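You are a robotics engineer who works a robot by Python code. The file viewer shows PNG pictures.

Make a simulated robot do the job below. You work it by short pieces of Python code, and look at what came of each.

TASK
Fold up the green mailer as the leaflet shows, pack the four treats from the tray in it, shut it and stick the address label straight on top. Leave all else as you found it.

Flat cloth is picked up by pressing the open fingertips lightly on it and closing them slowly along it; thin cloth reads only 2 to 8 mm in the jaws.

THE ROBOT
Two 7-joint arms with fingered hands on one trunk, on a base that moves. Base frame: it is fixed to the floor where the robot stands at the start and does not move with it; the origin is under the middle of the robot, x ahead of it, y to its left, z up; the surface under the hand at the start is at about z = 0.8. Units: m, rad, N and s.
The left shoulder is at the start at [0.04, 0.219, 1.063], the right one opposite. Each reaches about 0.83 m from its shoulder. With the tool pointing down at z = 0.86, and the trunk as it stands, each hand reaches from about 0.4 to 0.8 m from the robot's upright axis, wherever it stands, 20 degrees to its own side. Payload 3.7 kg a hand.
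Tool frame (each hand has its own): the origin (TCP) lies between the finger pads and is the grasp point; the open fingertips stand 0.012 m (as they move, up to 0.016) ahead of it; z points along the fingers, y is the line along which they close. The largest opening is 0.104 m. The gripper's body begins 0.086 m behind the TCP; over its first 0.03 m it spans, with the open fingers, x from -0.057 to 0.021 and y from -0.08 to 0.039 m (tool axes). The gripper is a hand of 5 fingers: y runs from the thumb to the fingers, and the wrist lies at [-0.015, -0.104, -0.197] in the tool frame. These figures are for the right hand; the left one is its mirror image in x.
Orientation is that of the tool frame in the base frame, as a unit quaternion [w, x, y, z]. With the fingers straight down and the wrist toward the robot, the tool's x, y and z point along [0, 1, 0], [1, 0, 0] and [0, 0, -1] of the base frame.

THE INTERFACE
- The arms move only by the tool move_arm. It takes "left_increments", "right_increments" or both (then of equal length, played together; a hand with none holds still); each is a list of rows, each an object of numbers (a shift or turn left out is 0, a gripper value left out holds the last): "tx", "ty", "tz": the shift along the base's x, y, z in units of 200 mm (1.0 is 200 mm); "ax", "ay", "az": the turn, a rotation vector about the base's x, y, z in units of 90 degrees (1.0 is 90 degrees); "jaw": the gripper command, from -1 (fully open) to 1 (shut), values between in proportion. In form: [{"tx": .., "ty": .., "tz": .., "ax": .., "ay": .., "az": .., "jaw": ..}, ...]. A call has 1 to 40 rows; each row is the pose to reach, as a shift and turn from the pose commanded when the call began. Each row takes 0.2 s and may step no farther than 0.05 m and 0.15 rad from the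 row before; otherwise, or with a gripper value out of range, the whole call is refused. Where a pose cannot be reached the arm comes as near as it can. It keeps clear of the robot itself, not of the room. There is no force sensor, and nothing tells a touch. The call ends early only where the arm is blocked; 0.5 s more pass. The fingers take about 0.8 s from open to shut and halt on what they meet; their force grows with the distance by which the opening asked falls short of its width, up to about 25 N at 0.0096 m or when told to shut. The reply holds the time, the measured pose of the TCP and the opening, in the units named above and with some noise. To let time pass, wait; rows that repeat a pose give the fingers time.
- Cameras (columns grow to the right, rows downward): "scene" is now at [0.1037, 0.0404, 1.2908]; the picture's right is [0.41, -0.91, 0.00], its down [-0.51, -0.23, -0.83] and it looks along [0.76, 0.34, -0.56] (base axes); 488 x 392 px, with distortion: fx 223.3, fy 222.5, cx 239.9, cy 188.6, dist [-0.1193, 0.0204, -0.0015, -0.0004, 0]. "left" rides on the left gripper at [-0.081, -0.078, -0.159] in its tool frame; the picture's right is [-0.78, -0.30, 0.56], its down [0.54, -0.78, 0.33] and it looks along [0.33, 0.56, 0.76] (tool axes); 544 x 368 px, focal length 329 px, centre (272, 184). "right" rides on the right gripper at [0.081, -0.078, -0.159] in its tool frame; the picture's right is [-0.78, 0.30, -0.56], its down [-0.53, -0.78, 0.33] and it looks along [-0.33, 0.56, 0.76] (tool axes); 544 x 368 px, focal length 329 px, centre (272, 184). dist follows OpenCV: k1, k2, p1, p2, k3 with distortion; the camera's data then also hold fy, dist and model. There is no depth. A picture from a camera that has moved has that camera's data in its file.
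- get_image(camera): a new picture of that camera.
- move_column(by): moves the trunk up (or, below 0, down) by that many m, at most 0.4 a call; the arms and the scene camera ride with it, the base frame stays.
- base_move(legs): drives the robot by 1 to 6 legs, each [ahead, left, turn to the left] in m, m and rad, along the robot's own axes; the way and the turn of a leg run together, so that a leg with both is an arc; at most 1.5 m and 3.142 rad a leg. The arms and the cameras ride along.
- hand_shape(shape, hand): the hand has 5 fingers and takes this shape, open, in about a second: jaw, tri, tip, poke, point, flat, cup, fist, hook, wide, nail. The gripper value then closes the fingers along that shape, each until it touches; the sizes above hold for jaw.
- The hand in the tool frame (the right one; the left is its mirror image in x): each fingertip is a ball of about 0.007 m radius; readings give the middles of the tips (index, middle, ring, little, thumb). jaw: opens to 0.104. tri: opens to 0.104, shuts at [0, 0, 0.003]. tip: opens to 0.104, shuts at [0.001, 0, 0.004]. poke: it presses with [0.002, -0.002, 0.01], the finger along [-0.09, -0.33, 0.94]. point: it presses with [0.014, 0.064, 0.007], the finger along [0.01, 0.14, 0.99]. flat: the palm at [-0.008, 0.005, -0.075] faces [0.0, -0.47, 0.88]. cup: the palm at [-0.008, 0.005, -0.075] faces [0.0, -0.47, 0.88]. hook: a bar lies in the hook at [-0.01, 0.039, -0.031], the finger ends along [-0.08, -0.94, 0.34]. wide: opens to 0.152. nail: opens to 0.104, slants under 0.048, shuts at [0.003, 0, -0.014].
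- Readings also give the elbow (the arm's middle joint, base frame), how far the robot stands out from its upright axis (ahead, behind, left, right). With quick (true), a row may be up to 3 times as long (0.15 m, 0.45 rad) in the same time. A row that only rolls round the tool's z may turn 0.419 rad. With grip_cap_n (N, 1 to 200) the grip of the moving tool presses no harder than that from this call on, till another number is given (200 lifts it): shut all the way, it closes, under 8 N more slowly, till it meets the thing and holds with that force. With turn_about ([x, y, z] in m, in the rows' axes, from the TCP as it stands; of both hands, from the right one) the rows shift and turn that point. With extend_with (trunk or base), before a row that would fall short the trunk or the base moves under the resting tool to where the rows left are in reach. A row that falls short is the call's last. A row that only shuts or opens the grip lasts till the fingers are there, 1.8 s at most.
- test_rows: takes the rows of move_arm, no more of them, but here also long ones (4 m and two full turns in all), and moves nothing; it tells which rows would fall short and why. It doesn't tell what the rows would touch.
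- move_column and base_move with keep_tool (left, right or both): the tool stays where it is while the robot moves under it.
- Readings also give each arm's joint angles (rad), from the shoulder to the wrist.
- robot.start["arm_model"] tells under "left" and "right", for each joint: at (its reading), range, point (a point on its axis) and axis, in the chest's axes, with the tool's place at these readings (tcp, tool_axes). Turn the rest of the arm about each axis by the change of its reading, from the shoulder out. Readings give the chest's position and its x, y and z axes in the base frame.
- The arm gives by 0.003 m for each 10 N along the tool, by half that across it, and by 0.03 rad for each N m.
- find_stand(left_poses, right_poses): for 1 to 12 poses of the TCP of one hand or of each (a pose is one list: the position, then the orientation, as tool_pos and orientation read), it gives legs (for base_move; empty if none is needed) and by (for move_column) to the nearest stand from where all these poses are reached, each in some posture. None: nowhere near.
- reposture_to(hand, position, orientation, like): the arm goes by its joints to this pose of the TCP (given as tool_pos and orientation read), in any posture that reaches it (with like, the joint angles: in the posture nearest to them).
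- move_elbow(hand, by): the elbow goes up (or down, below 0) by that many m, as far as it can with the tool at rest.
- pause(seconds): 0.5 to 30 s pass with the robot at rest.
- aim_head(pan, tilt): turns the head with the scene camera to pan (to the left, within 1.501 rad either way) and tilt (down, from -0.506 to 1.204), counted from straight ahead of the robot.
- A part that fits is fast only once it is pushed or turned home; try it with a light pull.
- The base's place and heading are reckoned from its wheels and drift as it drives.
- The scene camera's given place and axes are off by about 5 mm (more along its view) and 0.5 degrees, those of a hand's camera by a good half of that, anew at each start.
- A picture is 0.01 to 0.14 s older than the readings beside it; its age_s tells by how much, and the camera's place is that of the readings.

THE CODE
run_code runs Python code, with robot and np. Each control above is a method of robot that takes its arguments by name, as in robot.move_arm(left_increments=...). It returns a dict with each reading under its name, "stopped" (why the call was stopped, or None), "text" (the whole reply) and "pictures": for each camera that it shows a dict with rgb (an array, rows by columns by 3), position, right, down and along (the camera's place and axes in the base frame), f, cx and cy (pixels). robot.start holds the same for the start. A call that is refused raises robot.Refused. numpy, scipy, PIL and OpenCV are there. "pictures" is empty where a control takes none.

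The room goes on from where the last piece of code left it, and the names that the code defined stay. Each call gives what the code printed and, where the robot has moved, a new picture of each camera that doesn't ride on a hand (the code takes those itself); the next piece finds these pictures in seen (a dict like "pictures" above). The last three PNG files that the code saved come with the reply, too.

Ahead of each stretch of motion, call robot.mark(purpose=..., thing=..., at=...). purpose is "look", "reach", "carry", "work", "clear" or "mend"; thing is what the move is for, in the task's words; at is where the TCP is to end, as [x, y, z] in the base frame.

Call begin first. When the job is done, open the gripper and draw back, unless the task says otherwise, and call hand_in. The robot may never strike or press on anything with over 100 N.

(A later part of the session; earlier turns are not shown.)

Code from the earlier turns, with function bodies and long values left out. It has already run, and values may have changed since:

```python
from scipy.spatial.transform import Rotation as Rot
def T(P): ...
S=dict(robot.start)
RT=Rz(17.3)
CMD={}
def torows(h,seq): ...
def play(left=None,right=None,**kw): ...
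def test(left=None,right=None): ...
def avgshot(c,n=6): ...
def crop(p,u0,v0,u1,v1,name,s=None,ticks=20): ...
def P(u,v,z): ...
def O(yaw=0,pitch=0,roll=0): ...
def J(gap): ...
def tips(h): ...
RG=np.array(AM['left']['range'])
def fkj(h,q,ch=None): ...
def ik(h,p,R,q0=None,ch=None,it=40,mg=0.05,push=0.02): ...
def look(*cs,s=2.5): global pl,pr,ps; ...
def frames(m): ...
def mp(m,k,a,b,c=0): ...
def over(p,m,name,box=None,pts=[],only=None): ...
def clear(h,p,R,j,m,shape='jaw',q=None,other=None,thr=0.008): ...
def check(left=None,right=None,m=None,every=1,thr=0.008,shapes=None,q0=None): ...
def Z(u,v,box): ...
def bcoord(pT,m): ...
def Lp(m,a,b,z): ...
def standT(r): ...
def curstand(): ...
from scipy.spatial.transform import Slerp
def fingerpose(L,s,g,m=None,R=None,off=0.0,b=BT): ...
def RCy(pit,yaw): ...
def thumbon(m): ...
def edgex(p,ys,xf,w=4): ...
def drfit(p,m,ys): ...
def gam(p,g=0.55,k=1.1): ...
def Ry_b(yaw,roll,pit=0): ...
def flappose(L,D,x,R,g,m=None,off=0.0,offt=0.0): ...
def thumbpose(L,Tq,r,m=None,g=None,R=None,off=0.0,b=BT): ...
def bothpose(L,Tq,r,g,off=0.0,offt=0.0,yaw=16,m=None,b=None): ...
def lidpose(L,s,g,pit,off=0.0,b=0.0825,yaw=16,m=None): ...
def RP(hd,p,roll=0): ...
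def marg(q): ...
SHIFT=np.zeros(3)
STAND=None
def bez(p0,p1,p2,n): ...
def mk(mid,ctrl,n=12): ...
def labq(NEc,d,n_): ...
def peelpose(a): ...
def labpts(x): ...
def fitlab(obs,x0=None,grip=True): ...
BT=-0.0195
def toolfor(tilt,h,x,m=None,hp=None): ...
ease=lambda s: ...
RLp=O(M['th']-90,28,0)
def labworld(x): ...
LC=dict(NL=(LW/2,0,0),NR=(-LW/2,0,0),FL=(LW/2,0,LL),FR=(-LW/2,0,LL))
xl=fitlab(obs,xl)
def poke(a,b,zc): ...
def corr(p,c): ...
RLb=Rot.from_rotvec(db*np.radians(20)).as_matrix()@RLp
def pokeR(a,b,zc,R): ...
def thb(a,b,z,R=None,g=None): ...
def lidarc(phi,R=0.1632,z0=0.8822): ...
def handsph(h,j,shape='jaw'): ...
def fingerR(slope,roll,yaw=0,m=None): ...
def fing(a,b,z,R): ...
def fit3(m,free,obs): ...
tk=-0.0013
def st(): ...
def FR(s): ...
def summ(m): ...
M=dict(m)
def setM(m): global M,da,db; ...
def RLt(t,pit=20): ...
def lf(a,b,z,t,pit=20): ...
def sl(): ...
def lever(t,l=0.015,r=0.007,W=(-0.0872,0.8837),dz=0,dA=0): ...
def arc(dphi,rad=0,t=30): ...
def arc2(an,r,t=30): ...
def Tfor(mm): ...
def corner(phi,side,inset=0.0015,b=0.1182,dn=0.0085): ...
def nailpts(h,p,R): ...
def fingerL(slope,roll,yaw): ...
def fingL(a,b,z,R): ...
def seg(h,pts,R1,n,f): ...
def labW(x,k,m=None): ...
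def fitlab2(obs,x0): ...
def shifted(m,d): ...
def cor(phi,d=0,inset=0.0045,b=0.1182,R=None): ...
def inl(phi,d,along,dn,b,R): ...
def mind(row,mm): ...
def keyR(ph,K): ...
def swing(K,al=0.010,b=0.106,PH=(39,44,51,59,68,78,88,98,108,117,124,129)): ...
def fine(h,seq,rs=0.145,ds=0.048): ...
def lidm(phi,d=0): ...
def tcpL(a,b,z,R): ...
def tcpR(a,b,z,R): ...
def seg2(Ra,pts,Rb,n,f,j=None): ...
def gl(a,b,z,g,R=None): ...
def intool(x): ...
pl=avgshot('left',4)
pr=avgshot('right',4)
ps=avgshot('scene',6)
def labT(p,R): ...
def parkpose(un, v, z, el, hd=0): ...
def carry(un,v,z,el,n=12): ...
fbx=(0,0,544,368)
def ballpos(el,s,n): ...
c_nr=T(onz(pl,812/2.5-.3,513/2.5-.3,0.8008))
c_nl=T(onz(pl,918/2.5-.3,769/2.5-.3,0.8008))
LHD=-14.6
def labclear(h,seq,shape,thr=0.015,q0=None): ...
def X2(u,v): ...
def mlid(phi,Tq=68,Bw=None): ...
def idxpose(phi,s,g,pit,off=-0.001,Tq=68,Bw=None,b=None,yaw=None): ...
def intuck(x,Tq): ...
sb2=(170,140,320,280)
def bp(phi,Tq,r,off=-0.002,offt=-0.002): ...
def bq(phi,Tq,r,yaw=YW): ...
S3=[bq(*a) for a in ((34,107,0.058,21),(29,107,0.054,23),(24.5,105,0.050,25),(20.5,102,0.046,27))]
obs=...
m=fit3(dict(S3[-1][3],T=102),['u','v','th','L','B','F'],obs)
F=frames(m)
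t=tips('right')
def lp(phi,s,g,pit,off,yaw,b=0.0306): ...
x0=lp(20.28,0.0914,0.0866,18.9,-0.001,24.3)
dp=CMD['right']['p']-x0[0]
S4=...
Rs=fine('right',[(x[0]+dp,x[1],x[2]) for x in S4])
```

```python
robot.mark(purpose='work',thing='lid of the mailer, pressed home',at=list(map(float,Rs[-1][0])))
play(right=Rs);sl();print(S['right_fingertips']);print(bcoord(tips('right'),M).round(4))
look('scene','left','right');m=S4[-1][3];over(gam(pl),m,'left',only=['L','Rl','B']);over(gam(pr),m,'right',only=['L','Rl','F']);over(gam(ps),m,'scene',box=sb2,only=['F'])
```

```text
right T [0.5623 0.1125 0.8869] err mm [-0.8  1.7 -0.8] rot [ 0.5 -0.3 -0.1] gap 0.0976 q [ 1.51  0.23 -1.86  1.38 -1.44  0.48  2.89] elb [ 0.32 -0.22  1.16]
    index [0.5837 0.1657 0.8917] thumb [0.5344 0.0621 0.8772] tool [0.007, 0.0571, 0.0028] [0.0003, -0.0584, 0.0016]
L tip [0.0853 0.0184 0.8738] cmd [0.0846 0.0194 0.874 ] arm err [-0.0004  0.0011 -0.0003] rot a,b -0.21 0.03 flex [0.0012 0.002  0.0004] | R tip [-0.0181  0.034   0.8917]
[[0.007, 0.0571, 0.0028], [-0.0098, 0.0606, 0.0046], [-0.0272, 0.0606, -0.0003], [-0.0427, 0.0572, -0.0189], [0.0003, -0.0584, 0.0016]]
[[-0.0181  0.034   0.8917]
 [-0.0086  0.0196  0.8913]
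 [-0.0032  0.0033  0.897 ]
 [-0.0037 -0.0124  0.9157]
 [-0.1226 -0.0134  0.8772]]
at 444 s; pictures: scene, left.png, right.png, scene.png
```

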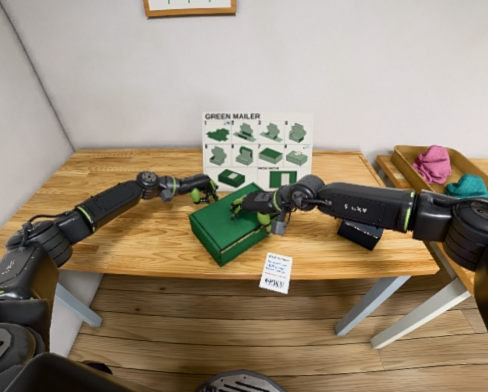

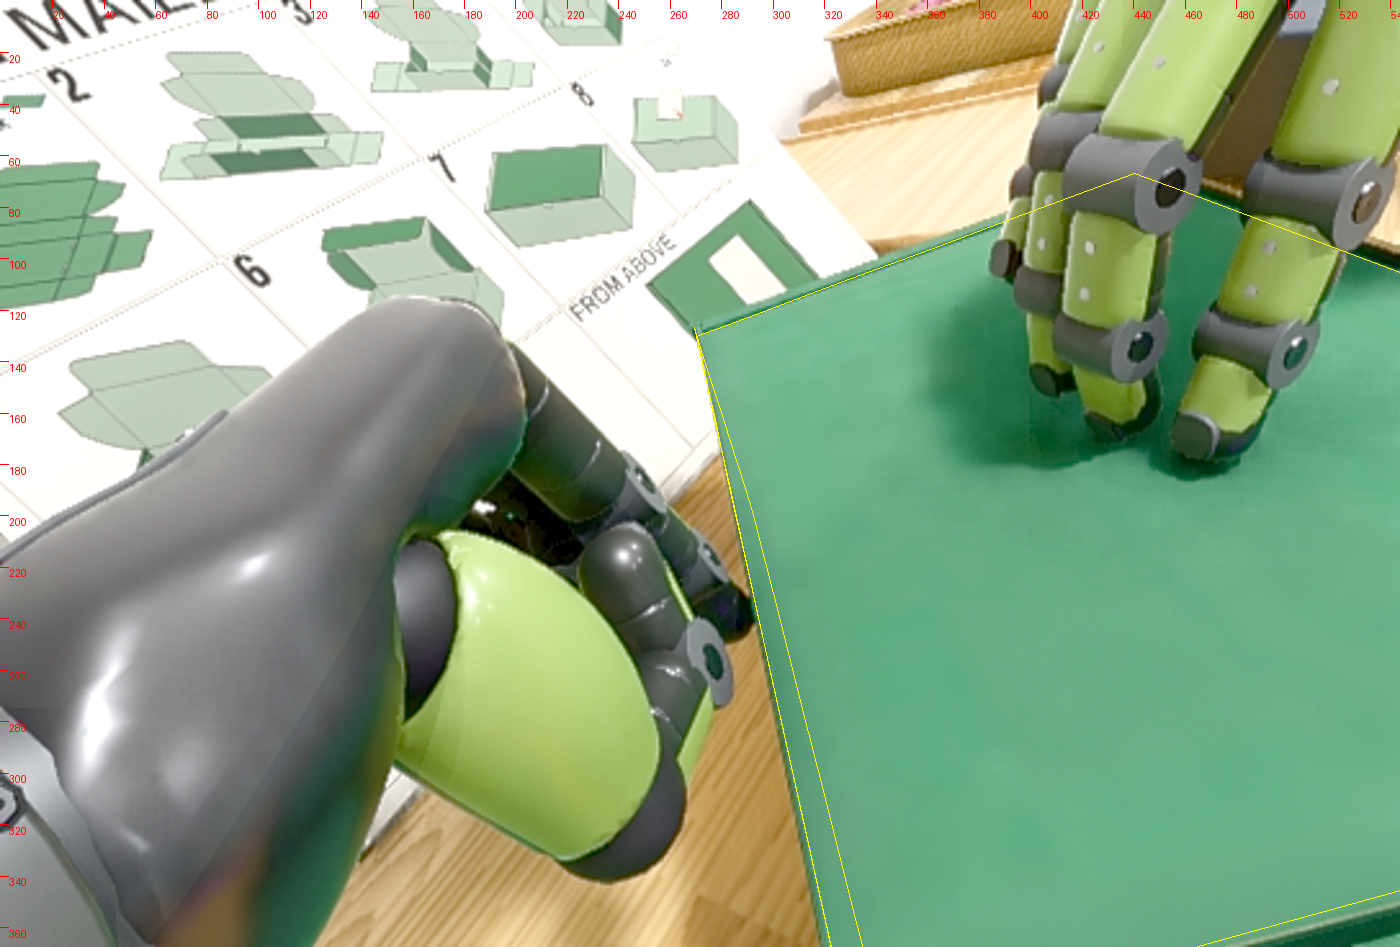

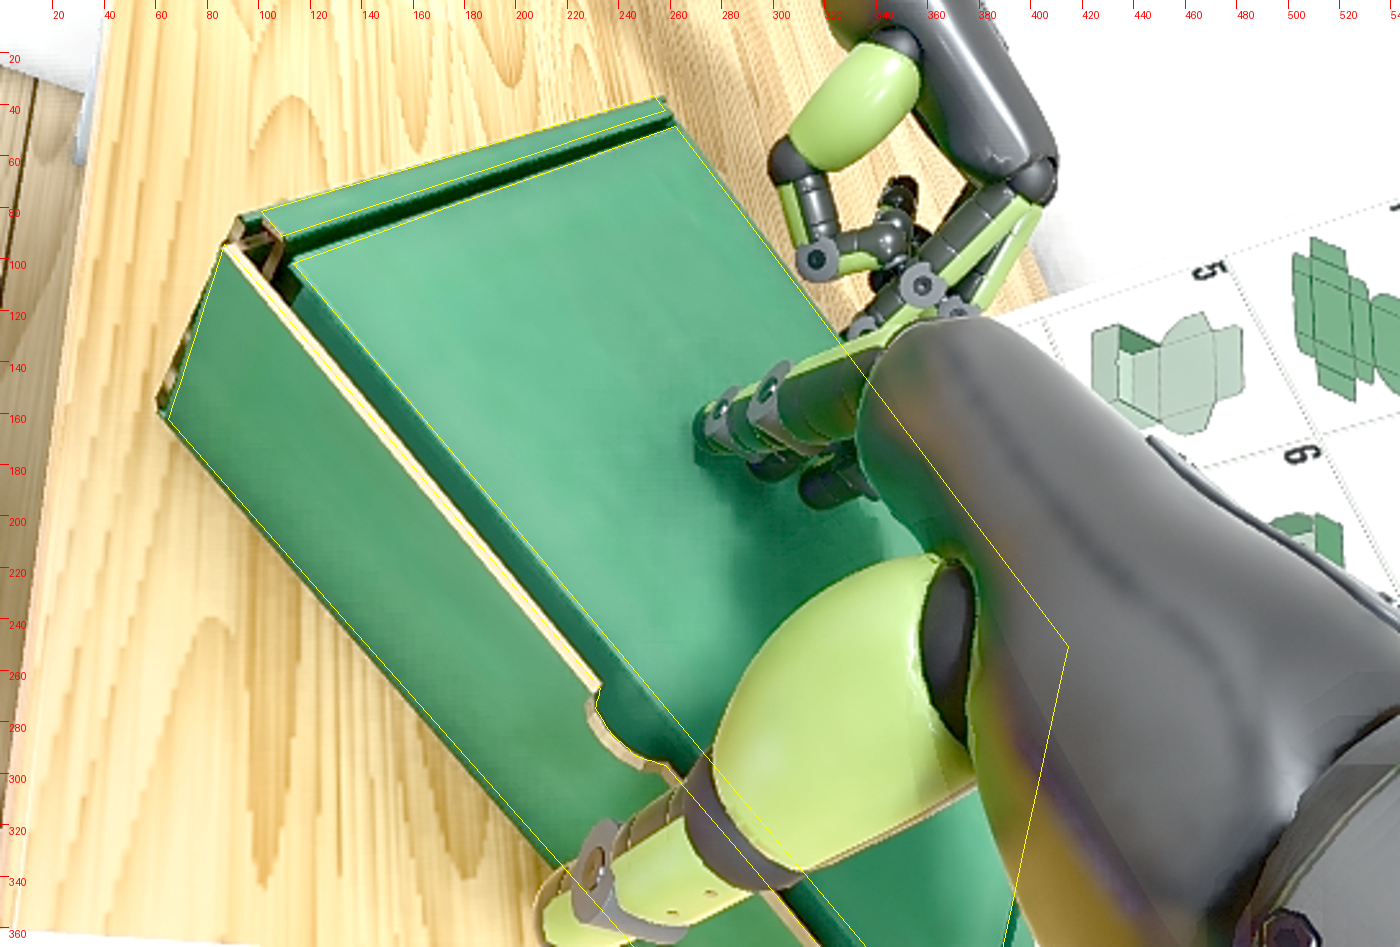

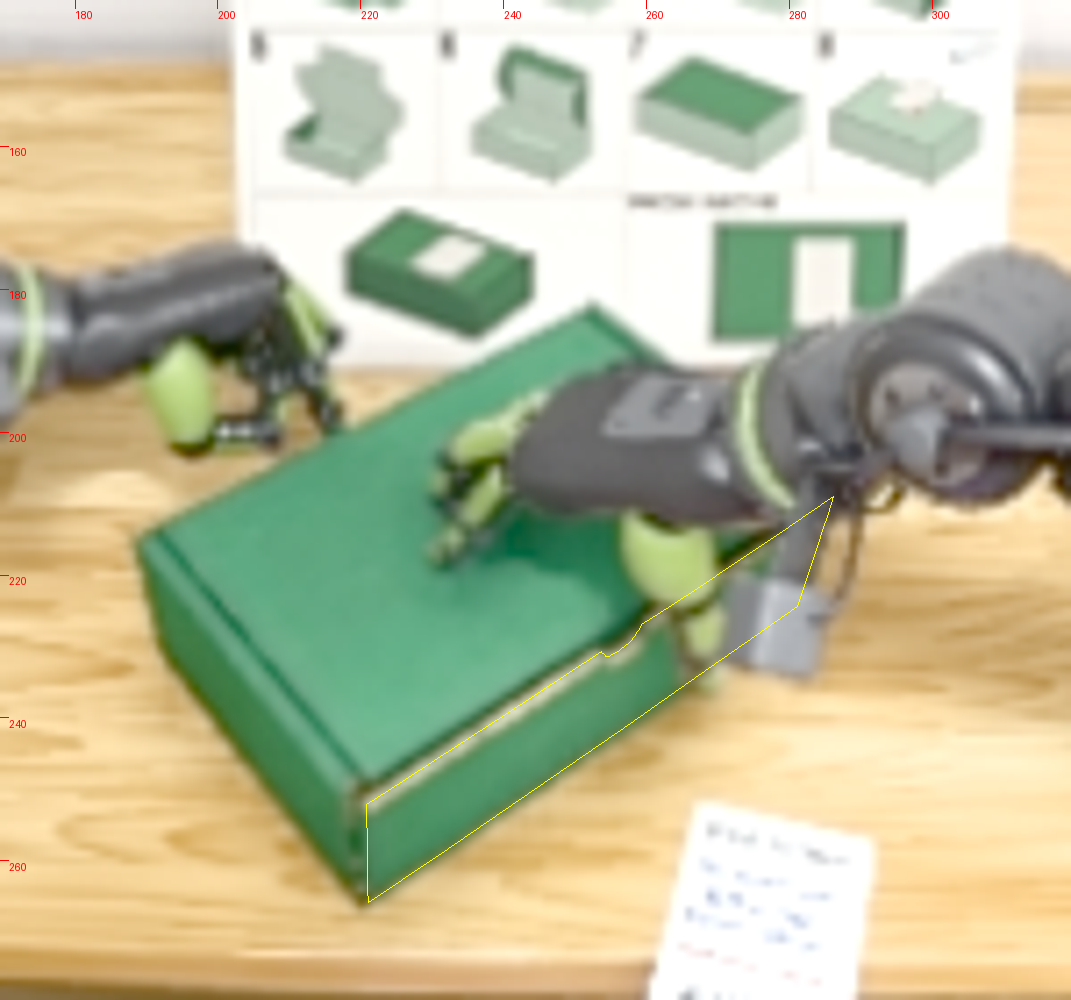

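```python
pr=avgshot('right',8);cb=(50,65,140,175);crop(gam(pr,0.55,1.15),*cb,'a')
crop(gam(pr,0.55,1.15),230,25,280,65,'b')
```

```text
at 444 s; pictures: a.png, b.png
```

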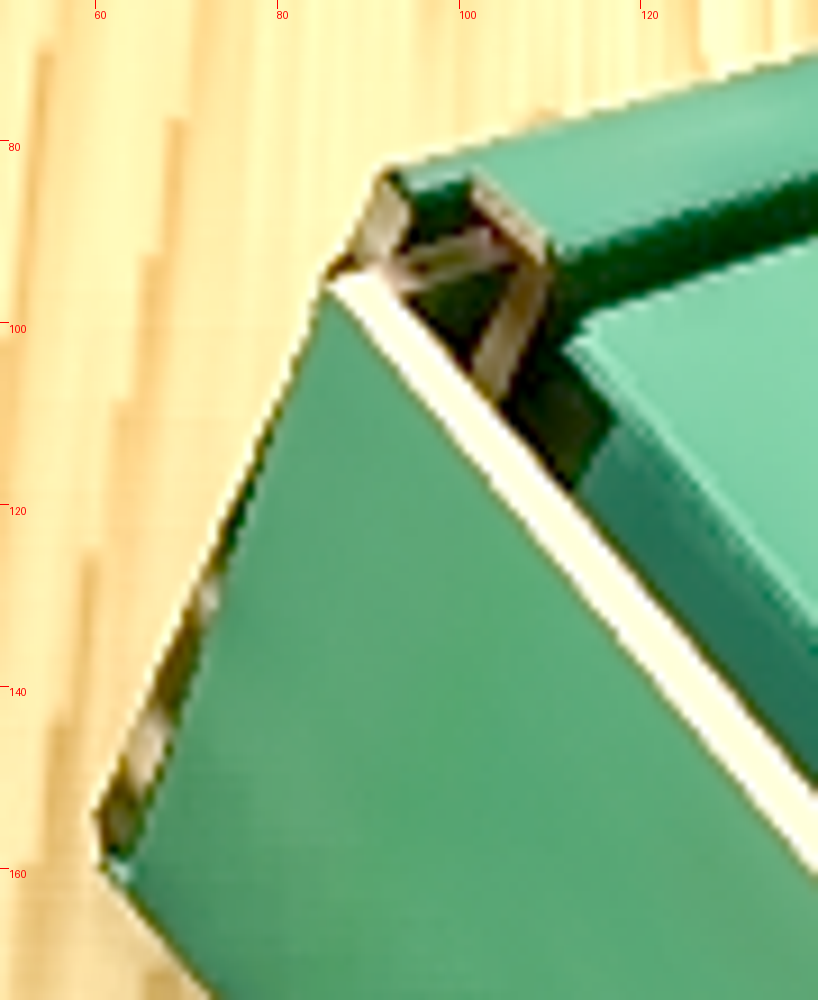

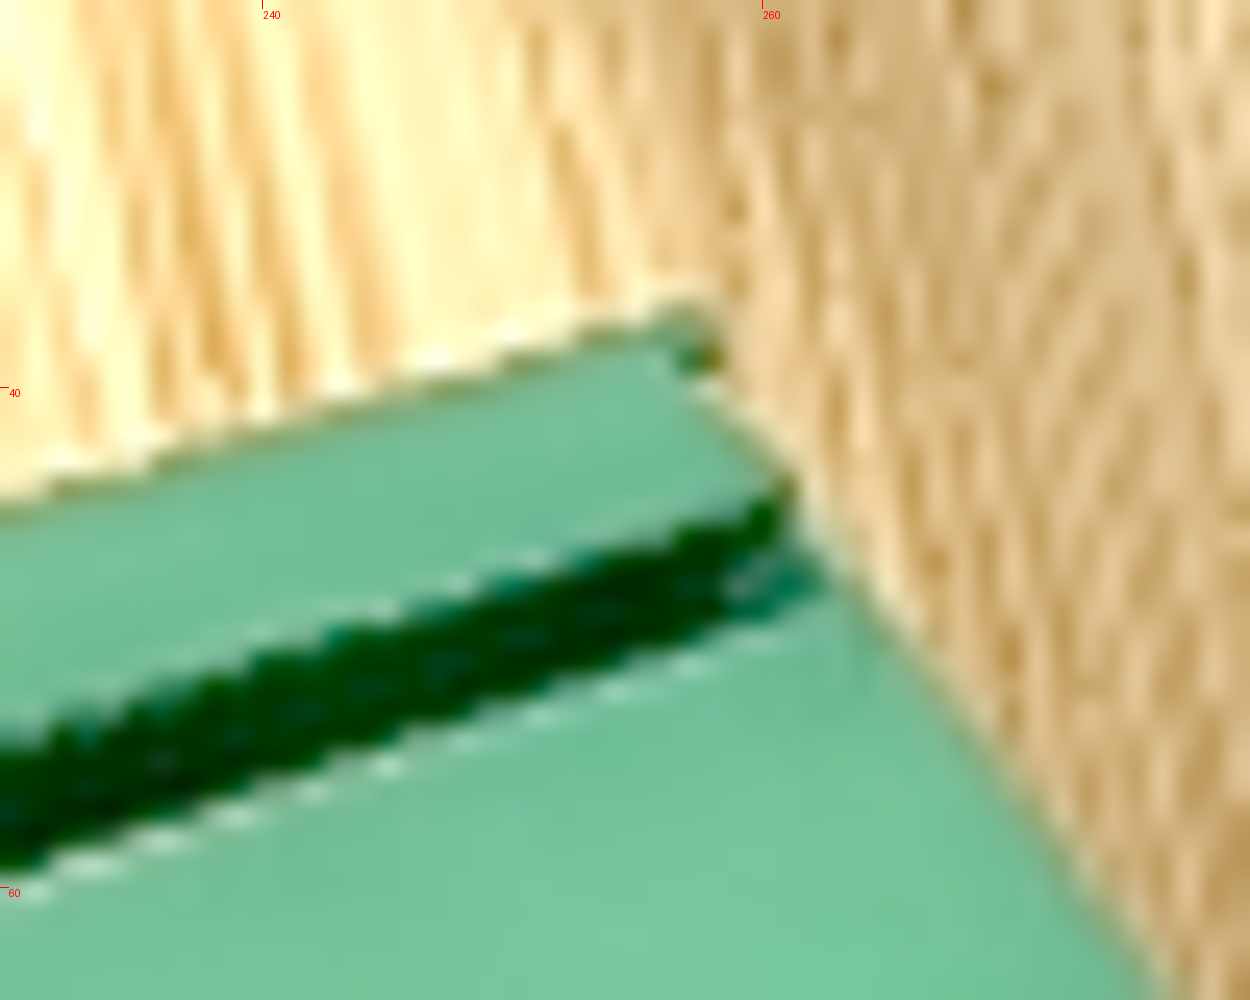

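```python
RS=RCy(19,22)
def thp(a,b,z,R=None):
    R=RS if R is None else R
    return (Lp(M,a,b,z)-R@np.array([0,-0.06,0.002]),R,-1.0)
Rs=fine('right',[thp(-0.121,-0.011,0.879,RCy(12,21)),thp(-0.113,0.008,0.876,RCy(17,22)),thp(-0.103,0.019,0.873),thp(-0.097,0.0195,0.873),thp(-0.092,0.0195,0.873),thp(-0.088,0.0195,0.873)])
M.update(L=S4[-1][3]['L'],T=90)
check(right=Rs,m=M,thr=0.004);r=test(right=Rs)
if 'every row' in r['text']:
    robot.mark(purpose='mend',thing='front wall of the mailer, pressed upright against the tuck',at=list(map(float,Rs[-1][0])))
    play(right=Rs);sl();print(bcoord(tips('right')[4],M).round(4))
    look('right','scene');over(gam(pr),M,'right',only=['L','Rl','F']);over(gam(ps),M,'scene',box=sb2,only=['F'])
```

```text
r 0 [0.562 0.116 0.893]  [ 1.52  0.24 -1.88  1.42 -1.5   0.4   2.95] 
r 1 [0.554 0.136 0.894]  [ 1.19  0.27 -1.44  1.48 -1.9   0.63  2.95] 
r 2 [0.554 0.15  0.893]  [ 1.1   0.24 -1.35  1.48 -1.99  0.66  2.94] 
r 3 [0.558 0.154 0.893]  [ 1.09  0.22 -1.32  1.46 -2.    0.68  2.92] F:th -0,th_ 1
r 4 [0.562 0.158 0.893]  [ 1.07  0.2  -1.29  1.43 -2.    0.7   2.89] F:th -5,th_ -4 | T:th 1,th_ 3
r 5 [0.565 0.16  0.893]  [ 1.06  0.18 -1.27  1.41 -2.    0.71  2.87] F:th -9,th_ -8 | L:th_ 1 | T:th -3,th_ -1
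every row is in reach
right fingertips at the last pose, as now bent (base frame): [[0.494, 0.377, 0.906], [0.512, 0.376, 0.908], [0.527, 0.371, 0.914], [0.538, 0.36, 0.933], [0.482, 0.265, 0.872]]
right T [0.5645 0.1596 0.8916] err mm [-0.3 -0.6 -1.4] rot [ 0.1  0.4 -0. ] gap 0.1016 q [ 1.19  0.21 -1.46  1.42 -1.92  0.58  2.96] elb [ 0.3  -0.21  1.07]
    index [0.5851 0.213  0.9058] thumb [0.5372 0.1065 0.8716] tool [0.0061, 0.0586, 0.0028] [0.0005, -0.0629, 0.0011]
L tip [0.0863 0.0178 0.8742] cmd [0.0846 0.0194 0.874 ] arm err [0.0006 0.0005 0.0001] rot a,b -0.21 0.03 flex [0.0012 0.002  0.0004] | R tip [0.0135 0.0692 0.9058]
[-0.0918  0.0187  0.8716]
at 446 s; pictures: scene, right.png, scene.png
```

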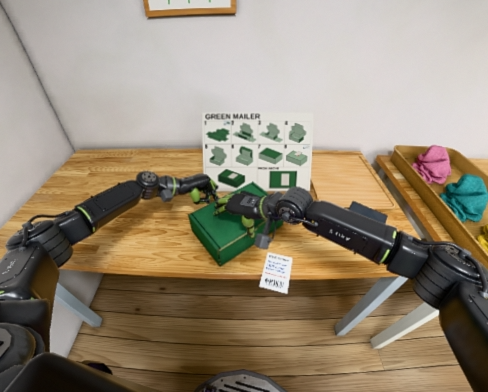

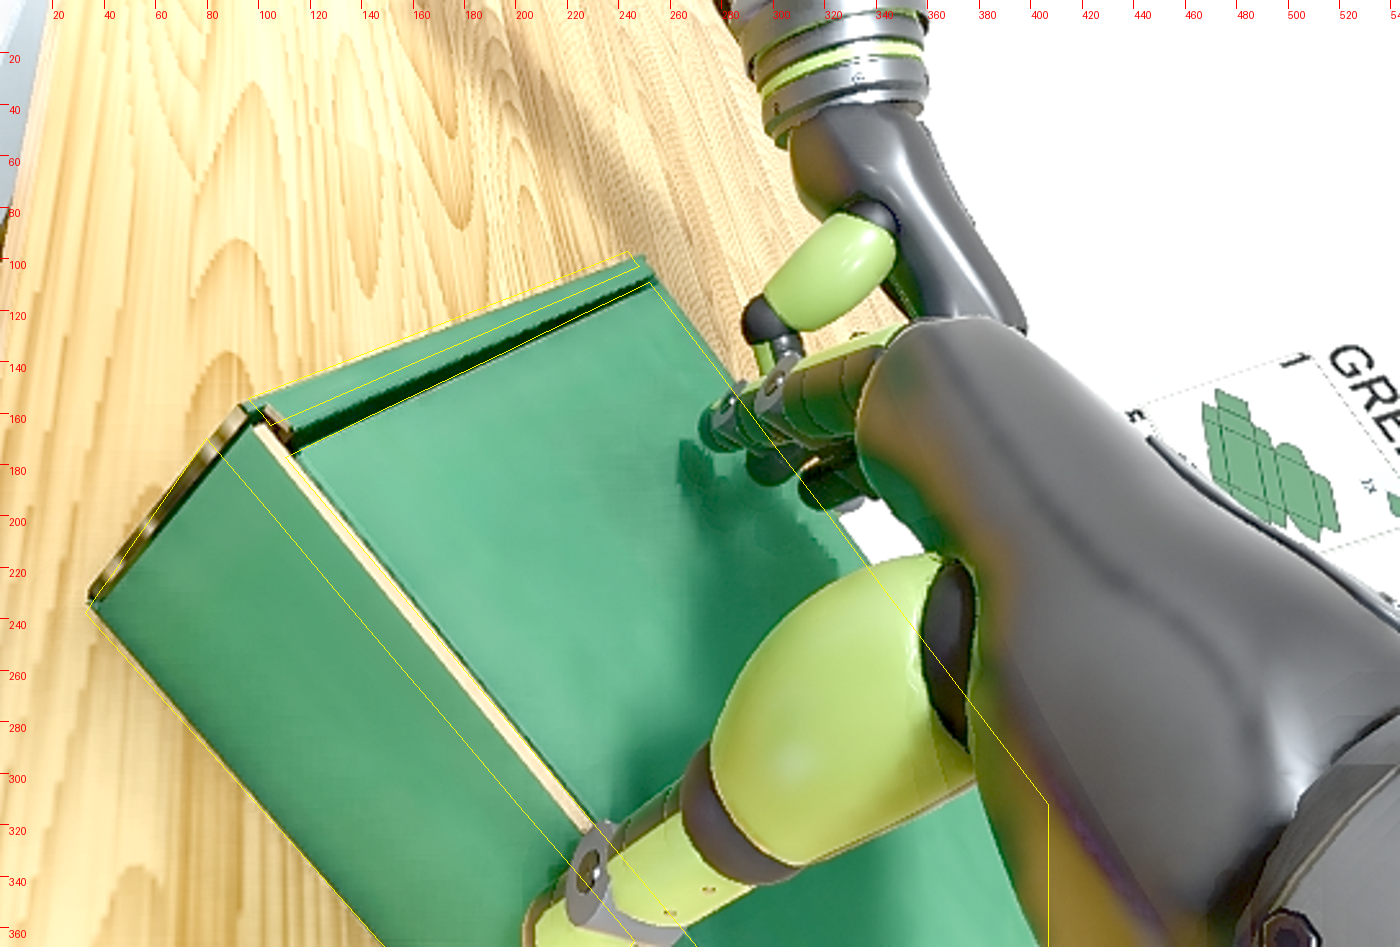

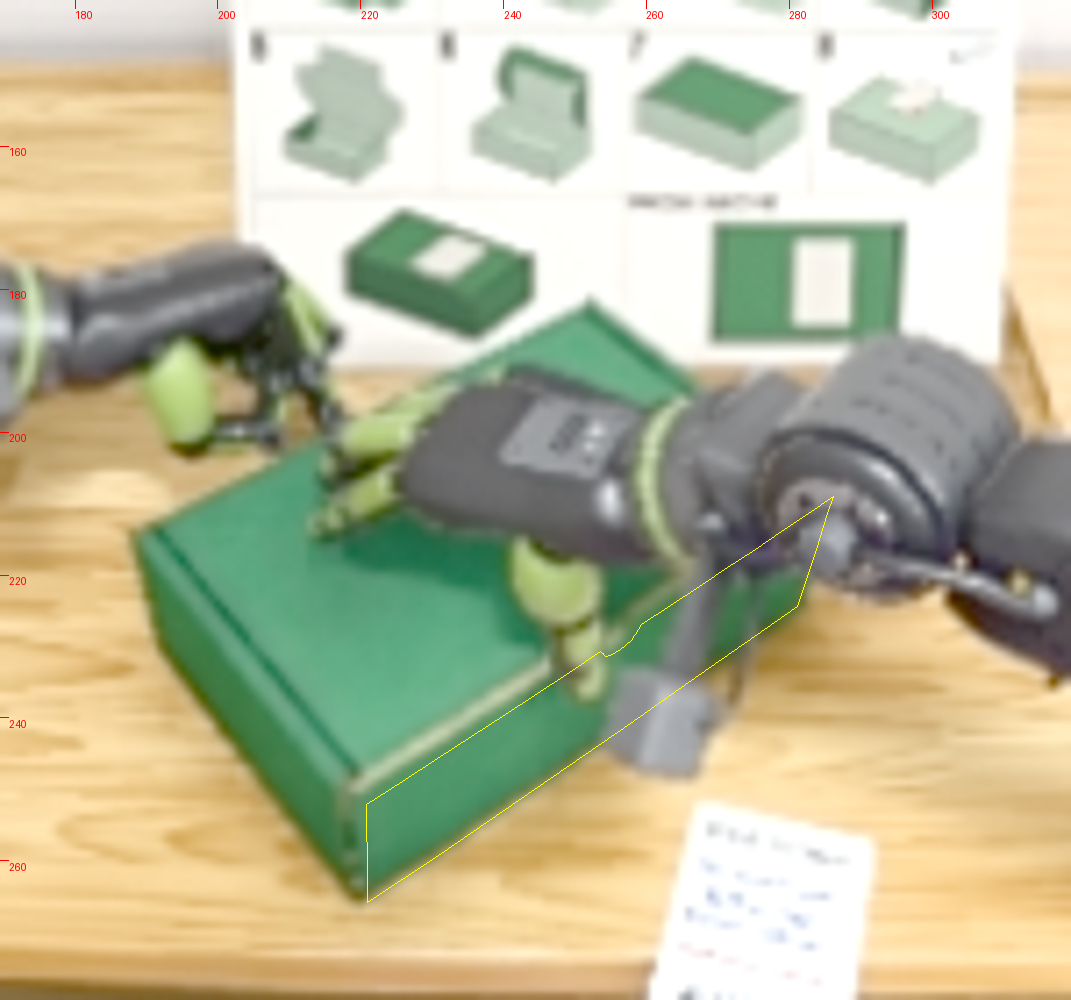

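```python
print(STAND,SHIFT,curstand(),LC)
hd=P(np.cos(np.radians(LHD)),np.sin(np.radians(LHD)),0)
ne=RT@((c_nr+c_nl)/2)
PK=[(ne-0.05*hd,RP(LHD,20)),(ne+0.014*hd,RP(LHD,20)),(ne+0.014*hd+[0,0,0.12],RP(LHD+10,20)),(Lp(M,-0.043,BT,0.94),RP(M['th'],20)),(Lp(M,-0.03,BT,0.915),RP(M['th'],52))]
RW=O(M['th']-90,35,0);PW=[(pokeR(0.04,0.07,0.92,RW),RW),(pokeR(0.0,BT,0.895,RLp),O(M['th']-90,28,0))]
def pq(p,R):q=Rot.from_matrix(R).as_quat();return [float(x) for x in p]+[float(q[3]),float(q[0]),float(q[1]),float(q[2])]
r=robot.find_stand(right_poses=[pq(*x) for x in PK],left_poses=[pq(*x) for x in PW]);print(r['text'],standT(r))
s0=curstand()
for du,dv,dt in [(0,0,0),(-0.06,0,0),(-0.10,0,0),(-0.06,0.06,0),(-0.1,0.06,0),(-0.06,0.06,10),(-0.04,0.1,0),(-0.08,0.1,0),(-0.08,0.06,-10),(-0.06,0.12,-10),(-0.08,0,15),(-0.08,0,25)]:
    STAND=s0+[du,dv,dt];q=np.array([0.64,0.35,-2.02,1.51,-1.39,-1.71,2.15]);out=[]
    for p,R in PK:
        q,e=ik('right',p,R,q,it=100);w=T(fkj('right',q)[2][5]);out.append('%s%.2f(j%d) w%.2f'%('ERR%.3f '%e if e>1e-3 else '',min((q-RG[:,0]).min(),(RG[:,1]-q).min()),np.argmin(np.minimum(q-RG[:,0],RG[:,1]-q))+1,np.linalg.norm(w[:2]-STAND[:2])))
    q=np.array(S['left_joint angles'])
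    for p,R in PW:
        q,e=ik('left',p,R,q,it=100);out.append('L %s%.2f e%.2f'%('ERR ' if e>1e-3 else '',min((q-RG[:,0]).min(),(RG[:,1]-q).min()),q[3]))
    print((du,dv,dt),' | '.join(out))
STAND=None
```

```text
None [0. 0. 0.] [  0.0353   0.1312 -13.1174] {'NL': (0.038, 0, 0), 'NR': (-0.038, 0, 0), 'FL': (0.038, 0, 0.1138), 'FR': (-0.038, 0, 0.1138)}
legs: []
by: 0.0 (array([0.035, 0.131]), np.float64(-13.1), 0.0)
(0, 0, 0) 0.09(j6) w0.11 | 0.23(j6) w0.17 | 0.36(j6) w0.18 | 0.16(j7) w0.44 | 0.54(j3) w0.46 | L 0.67 e1.84 | L 0.33 e1.70
(-0.06, 0, 0) 0.19(j6) w0.17 | 0.32(j6) w0.23 | 0.44(j6) w0.24 | ERR0.025 0.05(j7) w0.49 | 0.17(j7) w0.51 | L 0.73 e1.59 | L 0.53 e1.42
(-0.1, 0, 0) 0.26(j6) w0.21 | 0.39(j6) w0.27 | 0.50(j6) w0.28 | ERR0.050 0.05(j7) w0.51 | 0.46(j2) w0.55 | L 0.68 e1.39 | L 0.93 e1.20
(-0.06, 0.06, 0) 0.20(j6) w0.19 | 0.33(j6) w0.25 | 0.47(j6) w0.27 | ERR0.044 0.05(j7) w0.51 | ERR0.003 0.05(j7) w0.53 | L 0.86 e1.61 | L 0.39 e1.37
(-0.1, 0.06, 0) 0.27(j6) w0.22 | 0.40(j6) w0.29 | 0.53(j6) w0.30 | ERR0.063 0.05(j7) w0.54 | 0.56(j2) w0.57 | L 0.84 e1.42 | L 0.80 e1.15
(-0.06, 0.06, 10) 0.08(j6) w0.19 | 0.22(j6) w0.25 | 0.36(j6) w0.27 | ERR0.009 0.05(j7) w0.51 | 0.29(j7) w0.53 | L 0.93 e1.44 | L 0.64 e1.15
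(-0.04, 0.1, 0) 0.18(j6) w0.20 | 0.31(j6) w0.25 | 0.47(j6) w0.27 | ERR0.037 0.05(j7) w0.51 | ERR0.005 0.05(j7) w0.53 | L 0.49 e1.69 | L 0.24 e1.42
(-0.08, 0.1, 0) 0.24(j6) w0.23 | 0.38(j6) w0.29 | 0.53(j6) w0.31 | ERR0.069 0.05(j7) w0.54 | 0.70(j2) w0.57 | L 0.70 e1.51 | L 0.43 e1.21
(-0.08, 0.06, -10) 0.35(j6) w0.21 | 0.48(j6) w0.27 | 0.62(j6) w0.28 | ERR0.059 0.05(j7) w0.51 | 0.32(j2) w0.55 | L 0.76 e1.67 | L 0.40 e1.46
(-0.06, 0.12, -10) 0.35(j6) w0.22 | 0.47(j6) w0.28 | 0.63(j6) w0.30 | ERR0.093 0.05(j7) w0.52 | 0.50(j2) w0.56 | L 0.47 e1.75 | L 0.11 e1.48
(-0.08, 0, 15) 0.06(j6) w0.19 | 0.20(j6) w0.25 | 0.32(j6) w0.26 | 0.06(j7) w0.52 | 0.61(j3) w0.53 | L 0.77 e1.21 | L 0.71 e0.95
(-0.08, 0, 25) 0.05(j6) w0.19 | 0.19(j6) w0.25 | 0.32(j6) w0.26 | 0.17(j7) w0.52 | 0.77(j3) w0.53 | L 0.70 e0.95 | L 0.35 e0.55
at 446 s; pictures: scene
```

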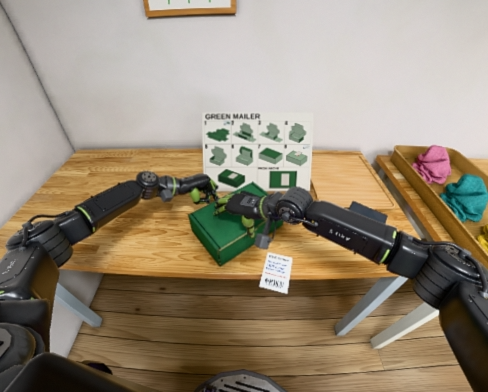

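```python
print('xl',xl[:3].round(4),np.degrees(xl[3:]).round(1))
for pit in (10,16,22,28):
  for h_ in (LHD,-8):
    o=[]
    for d in (-0.03,0.014):
        q,e=ik('right',ne+d*hd,RP(h_,pit),np.array([0.64,0.35,-2.02,1.51,-1.39,-1.71,2.15]),it=100);o.append((round(e,4),q.round(2)))
    print(pit,h_,o)
PP=16;Rpe=RP(LHD,PP)
pre=T(ne-0.03*hd)+[0,0,0.001];pc=T(CMD['right']['p']);print(pc,pre)
rel=[thp(-0.10,0.0195,0.874),thp(-0.113,0.016,0.882)]
p1=T(rel[-1][0])
sp=Slerp([0,0.5,1],Rot.from_matrix([RS,RP(18,42),Rpe]))
from scipy.interpolate import make_interp_spline
pts=np.array([p1,(0.47,0.095,0.915),(0.395,0.062,0.872),(0.372,0.058,0.828),pre]);d=np.r_[0,np.cumsum(np.linalg.norm(np.diff(pts,axis=0),axis=1))];d/=d[-1];s3=make_interp_spline(d,pts,k=2)
n=14;mv=[(P(*s3(s)),sp(min(1,s*1.12)).as_matrix(),J(np.interp(s,[0,0.15,0.65,1],[0.104,0.104,0.04,0.036]))) for s in np.linspace(0,1,n+1)[1:]]
Rs=fine('right',rel+mv);print(len(Rs))
Ls=seg2(RLb,[(0.0846,0.0194,0.874),(0.097,0.025,0.89),(0.088,0.05,0.925),(0.045,0.075,0.93)],RW,8,fingL)
M.update(F=90,B=91,L=89.5)
check(left=Ls,right=Rs,m=M,thr=0.01);labclear('right',Rs,'jaw',thr=0.02);r=test(left=Ls,right=Rs+[(ne+0.014*hd,Rpe,J(0.02))])
```

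```text
xl [-0.003   0.0019 -0.0135] [2.4 0.7 3.9]
10 -14.6 [(np.float64(0.0001), array([ 0.43,  0.15, -1.92,  1.31, -1.51, -1.94,  1.97])), (np.float64(0.0), array([ 0.5 ,  0.14, -1.89,  1.25, -1.43, -1.88,  2.04]))]
10 -8 [(np.float64(0.0), array([ 0.48,  0.2 , -1.97,  1.36, -1.52, -1.89,  2.03])), (np.float64(0.0), array([ 0.54,  0.19, -1.94,  1.3 , -1.45, -1.82,  2.1 ]))]
16 -14.6 [(np.float64(0.0001), array([ 0.45,  0.18, -1.92,  1.42, -1.43, -1.91,  1.92])), (np.float64(0.0), array([ 0.51,  0.17, -1.88,  1.37, -1.36, -1.84,  1.98]))]
16 -8 [(np.float64(0.0), array([ 0.49,  0.24, -1.97,  1.48, -1.44, -1.84,  1.97])), (np.float64(0.0), array([ 0.56,  0.23, -1.93,  1.43, -1.37, -1.78,  2.04]))]
22 -14.6 [(np.float64(0.0), array([ 0.46,  0.21, -1.9 ,  1.53, -1.35, -1.87,  1.87])), (np.float64(0.0), array([ 0.53,  0.21, -1.87,  1.48, -1.28, -1.8 ,  1.93]))]
22 -8 [(np.float64(0.0), array([ 0.51,  0.27, -1.95,  1.59, -1.36, -1.8 ,  1.92])), (np.float64(0.0), array([ 0.57,  0.27, -1.92,  1.54, -1.29, -1.73,  1.98]))]
28 -14.6 [(np.float64(0.0), array([ 0.47,  0.23, -1.88,  1.63, -1.27, -1.84,  1.82])), (np.float64(0.0), array([ 0.54,  0.23, -1.84,  1.59, -1.19, -1.77,  1.87]))]
28 -8 [(np.float64(0.0), array([ 0.52,  0.3 , -1.93,  1.69, -1.27, -1.76,  1.87])), (np.float64(0.0), array([ 0.59,  0.3 , -1.9 ,  1.64, -1.2 , -1.69,  1.92]))]
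[0.5648 0.1602 0.893 ] [0.3788 0.0561 0.8018]
16
l 0 [0.679 0.231 0.884]   B:ix 5,ix_ 6 | L:ix 5,ix_ 6
r 0 [0.556 0.152 0.894]  [ 1.13  0.24 -1.38  1.47 -1.97  0.64  2.95] F:th 9
r 1 [0.548 0.141 0.902]  [ 1.11  0.28 -1.33  1.53 -1.99  0.68  2.95] 
r 2 [0.532 0.131 0.909]  [ 0.76  0.24 -0.96  1.71 -2.32  0.87  2.95] 
r 3 [0.516 0.121 0.914]  [ 0.52  0.18 -0.76  1.86 -2.53  0.93  2.93] 
r 4 [0.5   0.112 0.917]  [ 0.32  0.13 -0.66  1.97 -2.69  0.91  2.93] 
r 5 [0.485 0.103 0.917]  [ 0.11  0.03 -0.55  2.06 -2.81  0.85  2.84] 
r 6 [0.469 0.094 0.915]  [-0.13 -0.17 -0.42  2.12 -2.81  0.76  2.58] 
l 7 [0.607 0.241 0.932]  [ 0.97  1.26 -1.34  1.85  1.97 -0.04 -0.68] 
r 7 [0.453 0.086 0.91 ]  [-0.3  -0.24 -0.39  2.15 -2.78  0.59  2.46] 
r 15 [0.379 0.056 0.802]  [-0.35 -0.04 -0.72  1.43 -2.54 -1.08  2.27] 
right hand would fall short: row 8, 9, 10, 11, 12, 13, 14, 15, 16, 17 (row 8: the arm would meet the robot's body; short by 0.007 m and 0.052 rad; another posture of the arm reaches the last pose; with extend_with the robot looks for a place from which the rows are in reach)
left fingertips at the last pose, as now bent (base frame): [[0.509, 0.407, 0.93], [0.487, 0.434, 0.968], [0.489, 0.452, 0.974], [0.493, 0.464, 0.977], [0.482, 0.419, 0.964]]
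right fingertips at the last pose, as now bent (base frame): [[0.407, 0.174, 0.856], [0.409, 0.158, 0.856], [0.406, 0.141, 0.858], [0.388, 0.124, 0.86], [0.372, 0.168, 0.739]]
at 446 s; pictures: scene
```

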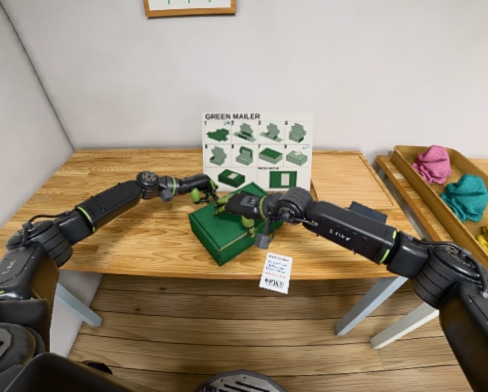

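```python
qa=np.array(S['right_joint angles'])
for p,R,j in rel:qa,e=ik('right',p,R,qa)
qe,e=ik('right',P(*pre),Rpe,np.array([0.45,0.18,-1.92,1.42,-1.43,-1.91,1.92]),it=100)
def jpath(h,Qs,n,js):
    Qs=np.array(Qs);ss=np.linspace(0,1,len(Qs));s3=make_interp_spline(ss,Qs,k=min(2,len(Qs)-1));s=np.linspace(0,1,400);PR=[fkj(h,s3(x))[:2] for x in s]
    c=np.r_[0,np.cumsum([max(np.linalg.norm(b[0]-a[0])/0.045,np.linalg.norm(Rot.from_matrix(b[1]@a[1].T).as_rotvec())/0.14) for a,b in zip(PR,PR[1:])])]
    n=n or int(np.ceil(c[-1]));out=[]
    for i in range(1,n+1):
        x=np.interp(c[-1]*i/n,c,s);p,R=fkj(h,s3(x))[:2];out.append((p,R,float(np.interp(i/n,np.linspace(0,1,len(js)),js))))
    return out
for pm,Rm in (((0.48,0.05,0.93),RP(15,58)),((0.47,0.04,0.93),RP(5,55))):
    qm,e=ik('right',P(*pm),Rm,np.array([1.0,0.3,-1.7,1.6,-1.5,-0.4,2.4]),it=100)
    qn,e2=ik('right',P(0.385,0.045,0.865),RP(-10,30),qe,it=100);print(qa.round(2),qm.round(2),qn.round(2),qe.round(2),e,e2)
    mv=jpath('right',[qa,qm,qn,qe],0,[J(0.104),J(0.08),J(0.04),J(0.036)]);mv[-1]=(P(*pre),Rpe,J(0.036))
    Rs=fine('right',rel+mv);print(len(Rs),[tuple(T(x[0]).round(3)) for x in Rs[2::2]])
    check(right=Rs,m=M,thr=0.01);labclear('right',Rs,'jaw',thr=0.02);r=test(left=Ls,right=Rs+[(ne+0.014*hd,Rpe,J(0.02))])
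```

```text
[ 1.11  0.28 -1.33  1.53 -1.99  0.68  2.95] [ 1.27  0.55 -1.8   2.19 -0.1  -1.19  1.59] [ 0.51  0.37 -1.8   1.95 -1.26 -1.72  1.64] [ 0.43  0.19 -1.88  1.43 -1.46 -1.88  1.92] 3.2248892294339753e-07 1.8944393464525415e-07
24 [(np.float64(0.532), np.float64(0.164), np.float64(0.928)), (np.float64(0.499), np.float64(0.198), np.float64(0.99)), (np.float64(0.481), np.float64(0.208), np.float64(1.054)), (np.float64(0.492), np.float64(0.185), np.float64(1.074)), (np.float64(0.505), np.float64(0.146), np.float64(1.043)), (np.float64(0.501), np.float64(0.1), np.float64(0.99)), (np.float64(0.48), np.float64(0.051), np.float64(0.931)), (np.float64(0.448), np.float64(0.013), np.float64(0.872)), (np.float64(0.426), np.float64(0.028), np.float64(0.864)), (np.float64(0.386), np.float64(0.045), np.float64(0.865)), (np.float64(0.348), np.float64(0.068), np.float64(0.831))]
r 0 [0.556 0.152 0.894]  [ 1.13  0.24 -1.38  1.47 -1.97  0.64  2.95] F:th 9
r 1 [0.548 0.141 0.902]  [ 1.11  0.28 -1.33  1.53 -1.99  0.68  2.95] 
r 7 [0.484 0.2   1.072]  [ 0.75  0.26 -0.92  1.89 -1.98  0.44  2.95] 
r 8 [0.492 0.185 1.074]  [ 0.48  0.04 -0.63  1.96 -2.2   0.7   2.91] 
r 9 [0.5   0.166 1.063]  [ 0.36 -0.07 -0.52  2.01 -2.39  0.82  2.93] 
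r 10 [0.505 0.146 1.043]  [ 0.27 -0.15 -0.45  2.06 -2.56  0.91  2.93] 
r 11 [0.505 0.123 1.018]  [ 0.18 -0.21 -0.41  2.1  -2.72  0.99  2.92] 
r 12 [0.501 0.1   0.99 ] ERR 0.004 [ 0.07 -0.35 -0.31  2.13 -2.81  1.07  2.74] 
r 13 [0.493 0.075 0.961] ERR 0.017 [ 0.   -0.35 -0.25  2.15 -2.81  1.07  2.64] 
r 14 [0.48  0.051 0.931] ERR 0.029 [-0.09 -0.35 -0.19  2.17 -2.81  1.04  2.53] 
r 15 [0.464 0.027 0.9  ] ERR 0.038 [-0.21 -0.35 -0.16  2.19 -2.81  0.93  2.4 ] 
r 16 [0.448 0.013 0.872] ERR 0.038 [-0.38 -0.35 -0.18  2.17 -2.81  0.65  2.28] 
r 17 [0.438 0.019 0.864] ERR 0.026 [-0.48 -0.35 -0.26  2.12 -2.81  0.37  2.24] 
r 18 [0.426 0.028 0.864] ERR 0.014 [-0.56 -0.35 -0.33  2.08 -2.81  0.14  2.24] 
r 19 [0.409 0.036 0.865]  [-0.63 -0.35 -0.4   2.03 -2.75 -0.09  2.18] 
r 23 [0.379 0.056 0.802]  [-0.37 -0.06 -0.68  1.43 -2.6  -1.06  2.3 ] 
right hand would fall short: row 13, 14, 15, 16, 17, 18, 19, 20, 21, 22, 23, 24, 25 (row 13: the arm would meet the robot's body; short by 0.018 m and 0.07 rad; another posture of the arm reaches the last pose; with extend_with the robot looks for a place from which the rows are in reach)
left fingertips at the last pose, as now bent (base frame): [[0.509, 0.407, 0.93], [0.487, 0.434, 0.968], [0.489, 0.452, 0.974], [0.493, 0.464, 0.977], [0.482, 0.419, 0.964]]
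right fingertips at the last pose, as now bent (base frame): [[0.407, 0.174, 0.856], [0.409, 0.158, 0.856], [0.406, 0.141, 0.858], [0.388, 0.124, 0.86], [0.372, 0.168, 0.739]]
[ 1.11  0.28 -1.33  1.53 -1.99  0.68  2.95] [ 1.08  0.5  -1.69  2.22 -0.24 -1.44  1.54] [ 0.51  0.37 -1.8   1.95 -1.26 -1.72  1.64] [ 0.43  0.19 -1.88  1.43 -1.46 -1.88  1.92] 4.073009708264422e-06 1.8944393464525415e-07
26 [(np.float64(0.535), np.float64(0.164), np.float64(0.925)), (np.float64(0.508), np.float64(0.201), np.float64(0.979)), (np.float64(0.49), np.float64(0.219), np.float64(1.04)), (np.float64(0.49), np.float64(0.209), np.float64(1.086)), (np.float64(0.505), np.float64(0.178), np.float64(1.088)), (np.float64(0.512), np.float64(0.139), np.float64(1.053)), (np.float64(0.504), np.float64(0.097), np.float64(1.002)), (np.float64(0.481), np.float64(0.054), np.float64(0.948)), (np.float64(0.442), np.float64(0.01), np.float64(0.891)), (np.float64(0.419), np.float64(0.015), np.float64(0.868)), (np.float64(0.39), np.float64(0.041), np.float64(0.866)), (np.float64(0.354), np.float64(0.073), np.float64(0.832))]
r 0 [0.556 0.152 0.894]  [ 1.13  0.24 -1.38  1.47 -1.97  0.64  2.95] F:th 9
r 1 [0.548 0.141 0.902]  [ 1.11  0.28 -1.33  1.53 -1.99  0.68  2.95] 
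r 8 [0.49  0.209 1.086]  [ 0.68  0.21 -0.91  1.88 -2.06  0.32  2.91] 
r 9 [0.497 0.195 1.093]  [ 0.48  0.06 -0.71  1.94 -2.24  0.46  2.92] 
r 10 [0.505 0.178 1.088]  [ 0.33 -0.08 -0.58  1.99 -2.41  0.58  2.91] 
r 11 [0.51  0.159 1.074]  [ 0.21 -0.19 -0.49  2.04 -2.57  0.68  2.9 ] 
r 12 [0.512 0.139 1.053]  [ 0.12 -0.29 -0.44  2.09 -2.72  0.76  2.87] 
r 13 [0.51  0.118 1.029] ERR 0.004 [ 0.03 -0.35 -0.39  2.12 -2.81  0.81  2.82] 
r 14 [0.504 0.097 1.002] ERR 0.016 [-0.03 -0.35 -0.34  2.14 -2.81  0.83  2.74] 
r 15 [0.494 0.076 0.975] ERR 0.027 [-0.1  -0.35 -0.29  2.17 -2.81  0.83  2.66] 
r 16 [0.481 0.054 0.948] ERR 0.037 [-0.18 -0.35 -0.24  2.19 -2.81  0.82  2.57] 
r 17 [0.463 0.032 0.92 ] ERR 0.046 [-0.28 -0.35 -0.2   2.22 -2.81  0.77  2.47] 
r 18 [0.442 0.01  0.891] ERR 0.051 [-0.41 -0.35 -0.19  2.23 -2.81  0.62  2.35] 
r 19 [0.426 0.004 0.87 ] ERR 0.042 [-0.54 -0.35 -0.24  2.17 -2.81  0.32  2.27] 
r 20 [0.419 0.015 0.868] ERR 0.026 [-0.6  -0.35 -0.31  2.11 -2.81  0.11  2.26] 
r 21 [0.407 0.027 0.867]  [-0.63 -0.35 -0.42  2.06 -1.99 -0.12  1.42] 
r 25 [0.379 0.056 0.802]  [-0.26  0.05 -0.88  1.43 -2.35 -1.17  2.16] 
right hand would fall short: row 13, 14, 15, 16, 17, 18, 19, 20, 21, 22, 23, 24, 25, 26, 27 (row 13: the arm would meet the robot's body; short by 0.021 m and 0.105 rad; another posture of the arm reaches the last pose; with extend_with the robot looks for a place from which the rows are in reach)
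left fingertips at the last pose, as now bent (base frame): [[0.509, 0.407, 0.93], [0.487, 0.434, 0.968], [0.489, 0.452, 0.974], [0.493, 0.464, 0.977], [0.482, 0.419, 0.964]]
right fingertips at the last pose, as now bent (base frame): [[0.407, 0.174, 0.856], [0.409, 0.158, 0.856], [0.406, 0.141, 0.858], [0.388, 0.124, 0.86], [0.372, 0.168, 0.739]]
at 446 s; pictures: scene
```

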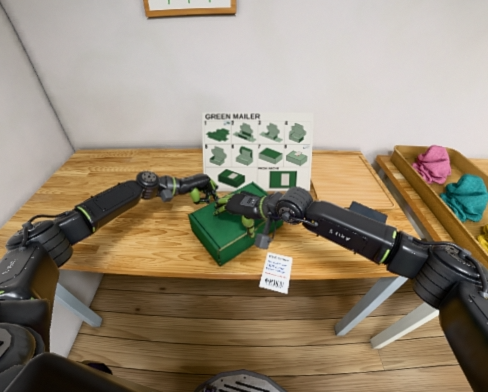

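```python
def qtrack(h,seq,q0=None):
    q=np.array(S[h+'_joint angles'] if q0 is None else q0);Q=[];E=0
    for p,R,j in seq:q,e=ik(h,p,R,q);Q.append(q);E=max(E,e)
    return np.array(Q),E
def cpath(Ps,Rl,js,ds=0.042,dr=0.135):
    Ps=np.array(Ps);ss=np.linspace(0,1,len(Ps));s3=make_interp_spline(ss,Ps,k=min(2,len(Ps)-1))
    from scipy.spatial.transform import RotationSpline
    rs=RotationSpline(np.linspace(0,1,len(Rl)),Rot.from_matrix(Rl));s=np.linspace(0,1,300);pp=s3(s);RR=rs(s)
    c=np.r_[0,np.cumsum(np.maximum(np.linalg.norm(np.diff(pp,axis=0),axis=1)/ds,(RR[1:]*RR[:-1].inv()).magnitude()/dr))];n=int(np.ceil(c[-1]));x=np.interp(np.arange(1,n+1)/n*c[-1],c,s)
    return [(P(*s3(t)),rs(t).as_matrix(),float(np.interp(t,np.linspace(0,1,len(js)),js))) for t in x]
for pm,Rm,pn,Rn in (((0.52,0.05,0.93),RP(15,68),(0.40,0.03,0.87),RP(-14,40)),((0.52,0.03,0.93),RP(10,70),(0.41,0.01,0.88),RP(-18,45)),((0.53,0.0,0.93),RP(10,65),(0.41,0.0,0.88),RP(-14,40)),((0.53,0.07,0.93),RP(20,75),(0.42,0.03,0.88),RP(-14,50))):
    mv=cpath([p1,pm,pn,pre],[RS,Rm,Rn,Rpe],[-1,J(0.08),J(0.045),J(0.036)]);Rs=fine('right',rel+mv);Q,E=qtrack('right',Rs);print(len(Rs),round(E,4));print(Q[::2,4:].round(1).tolist(),Q[-1].round(2))
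    r=robot.test_rows(right_increments=torows('right',Rs+[(ne+0.014*hd,Rpe,J(0.02))]));print(r['text'].split('\n')[0][:260])
```

```text
17 0.0742
[[-2.0, 0.6, 2.9], [-2.2, 0.9, 3.0], [-2.6, 1.2, 2.9], [-2.8, 1.3, 3.0], [-2.8, 1.2, 3.0], [-2.8, 0.8, 3.0], [-2.8, 0.0, 2.3], [-2.3, -0.6, 1.9], [-2.5, -1.1, 2.2]] [-0.31 -0.   -0.78  1.43 -2.46 -1.11  2.22]
right hand would fall short: row 7, 8, 9, 10, 11, 12, 13, 14, 15, 16, 17, 18 (row 7: joint 5, 7 at its end (1 is at the shoulder); short by 0.006 m and 0.07 rad; another posture of the arm reaches the last pose; with extend_with the robot looks for a place fro
18 0.0778
[[-2.0, 0.6, 2.9], [-2.2, 0.9, 3.0], [-2.6, 1.2, 2.9], [-2.8, 1.3, 3.0], [-2.8, 1.3, 3.0], [-2.8, 1.0, 3.0], [-2.8, 0.2, 2.4], [-2.2, -0.3, 1.7], [-2.4, -0.9, 2.1]] [-0.31  0.   -0.79  1.43 -2.46 -1.12  2.22]
right hand would fall short: row 7, 8, 9, 10, 11, 12, 13, 14, 15, 16, 17, 18, 19 (row 7: joint 5, 7 at its end (1 is at the shoulder); short by 0.005 m and 0.052 rad; another posture of the arm reaches the last pose; with extend_with the robot looks for a plac
17 0.0609
[[-2.0, 0.6, 2.9], [-2.2, 0.9, 3.0], [-2.6, 1.2, 2.9], [-2.8, 1.3, 3.0], [-2.8, 1.2, 3.0], [-2.8, 0.9, 3.0], [-2.8, 0.2, 2.4], [-2.1, -0.6, 1.8], [-2.4, -1.1, 2.2]] [-0.28  0.03 -0.84  1.43 -2.39 -1.15  2.18]
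right hand would fall short: row 8, 9, 10, 11, 12, 13, 14, 15, 16, 17, 18 (row 8: joint 5, 7 at its end (1 is at the shoulder); short by 0.012 m and 0.105 rad; another posture of the arm reaches the last pose; with extend_with the robot looks for a place from 
18 0.0828
[[-2.0, 0.6, 2.9], [-2.2, 1.0, 3.0], [-2.7, 1.3, 2.9], [-2.8, 1.4, 3.0], [-2.8, 1.3, 3.0], [-2.8, 1.0, 3.0], [-2.8, 0.2, 2.4], [-2.3, -0.3, 1.8], [-2.4, -0.9, 2.1]] [-0.32 -0.01 -0.77  1.43 -2.48 -1.11  2.23]
right hand would fall short: row 7, 8, 9, 10, 11, 12, 13, 14, 15, 16, 17, 18, 19 (row 7: joint 5, 7 at its end (1 is at the shoulder); short by 0.009 m and 0.087 rad; another posture of the arm reaches the last pose; with extend_with the robot looks for a plac
at 446 s; pictures: scene
```

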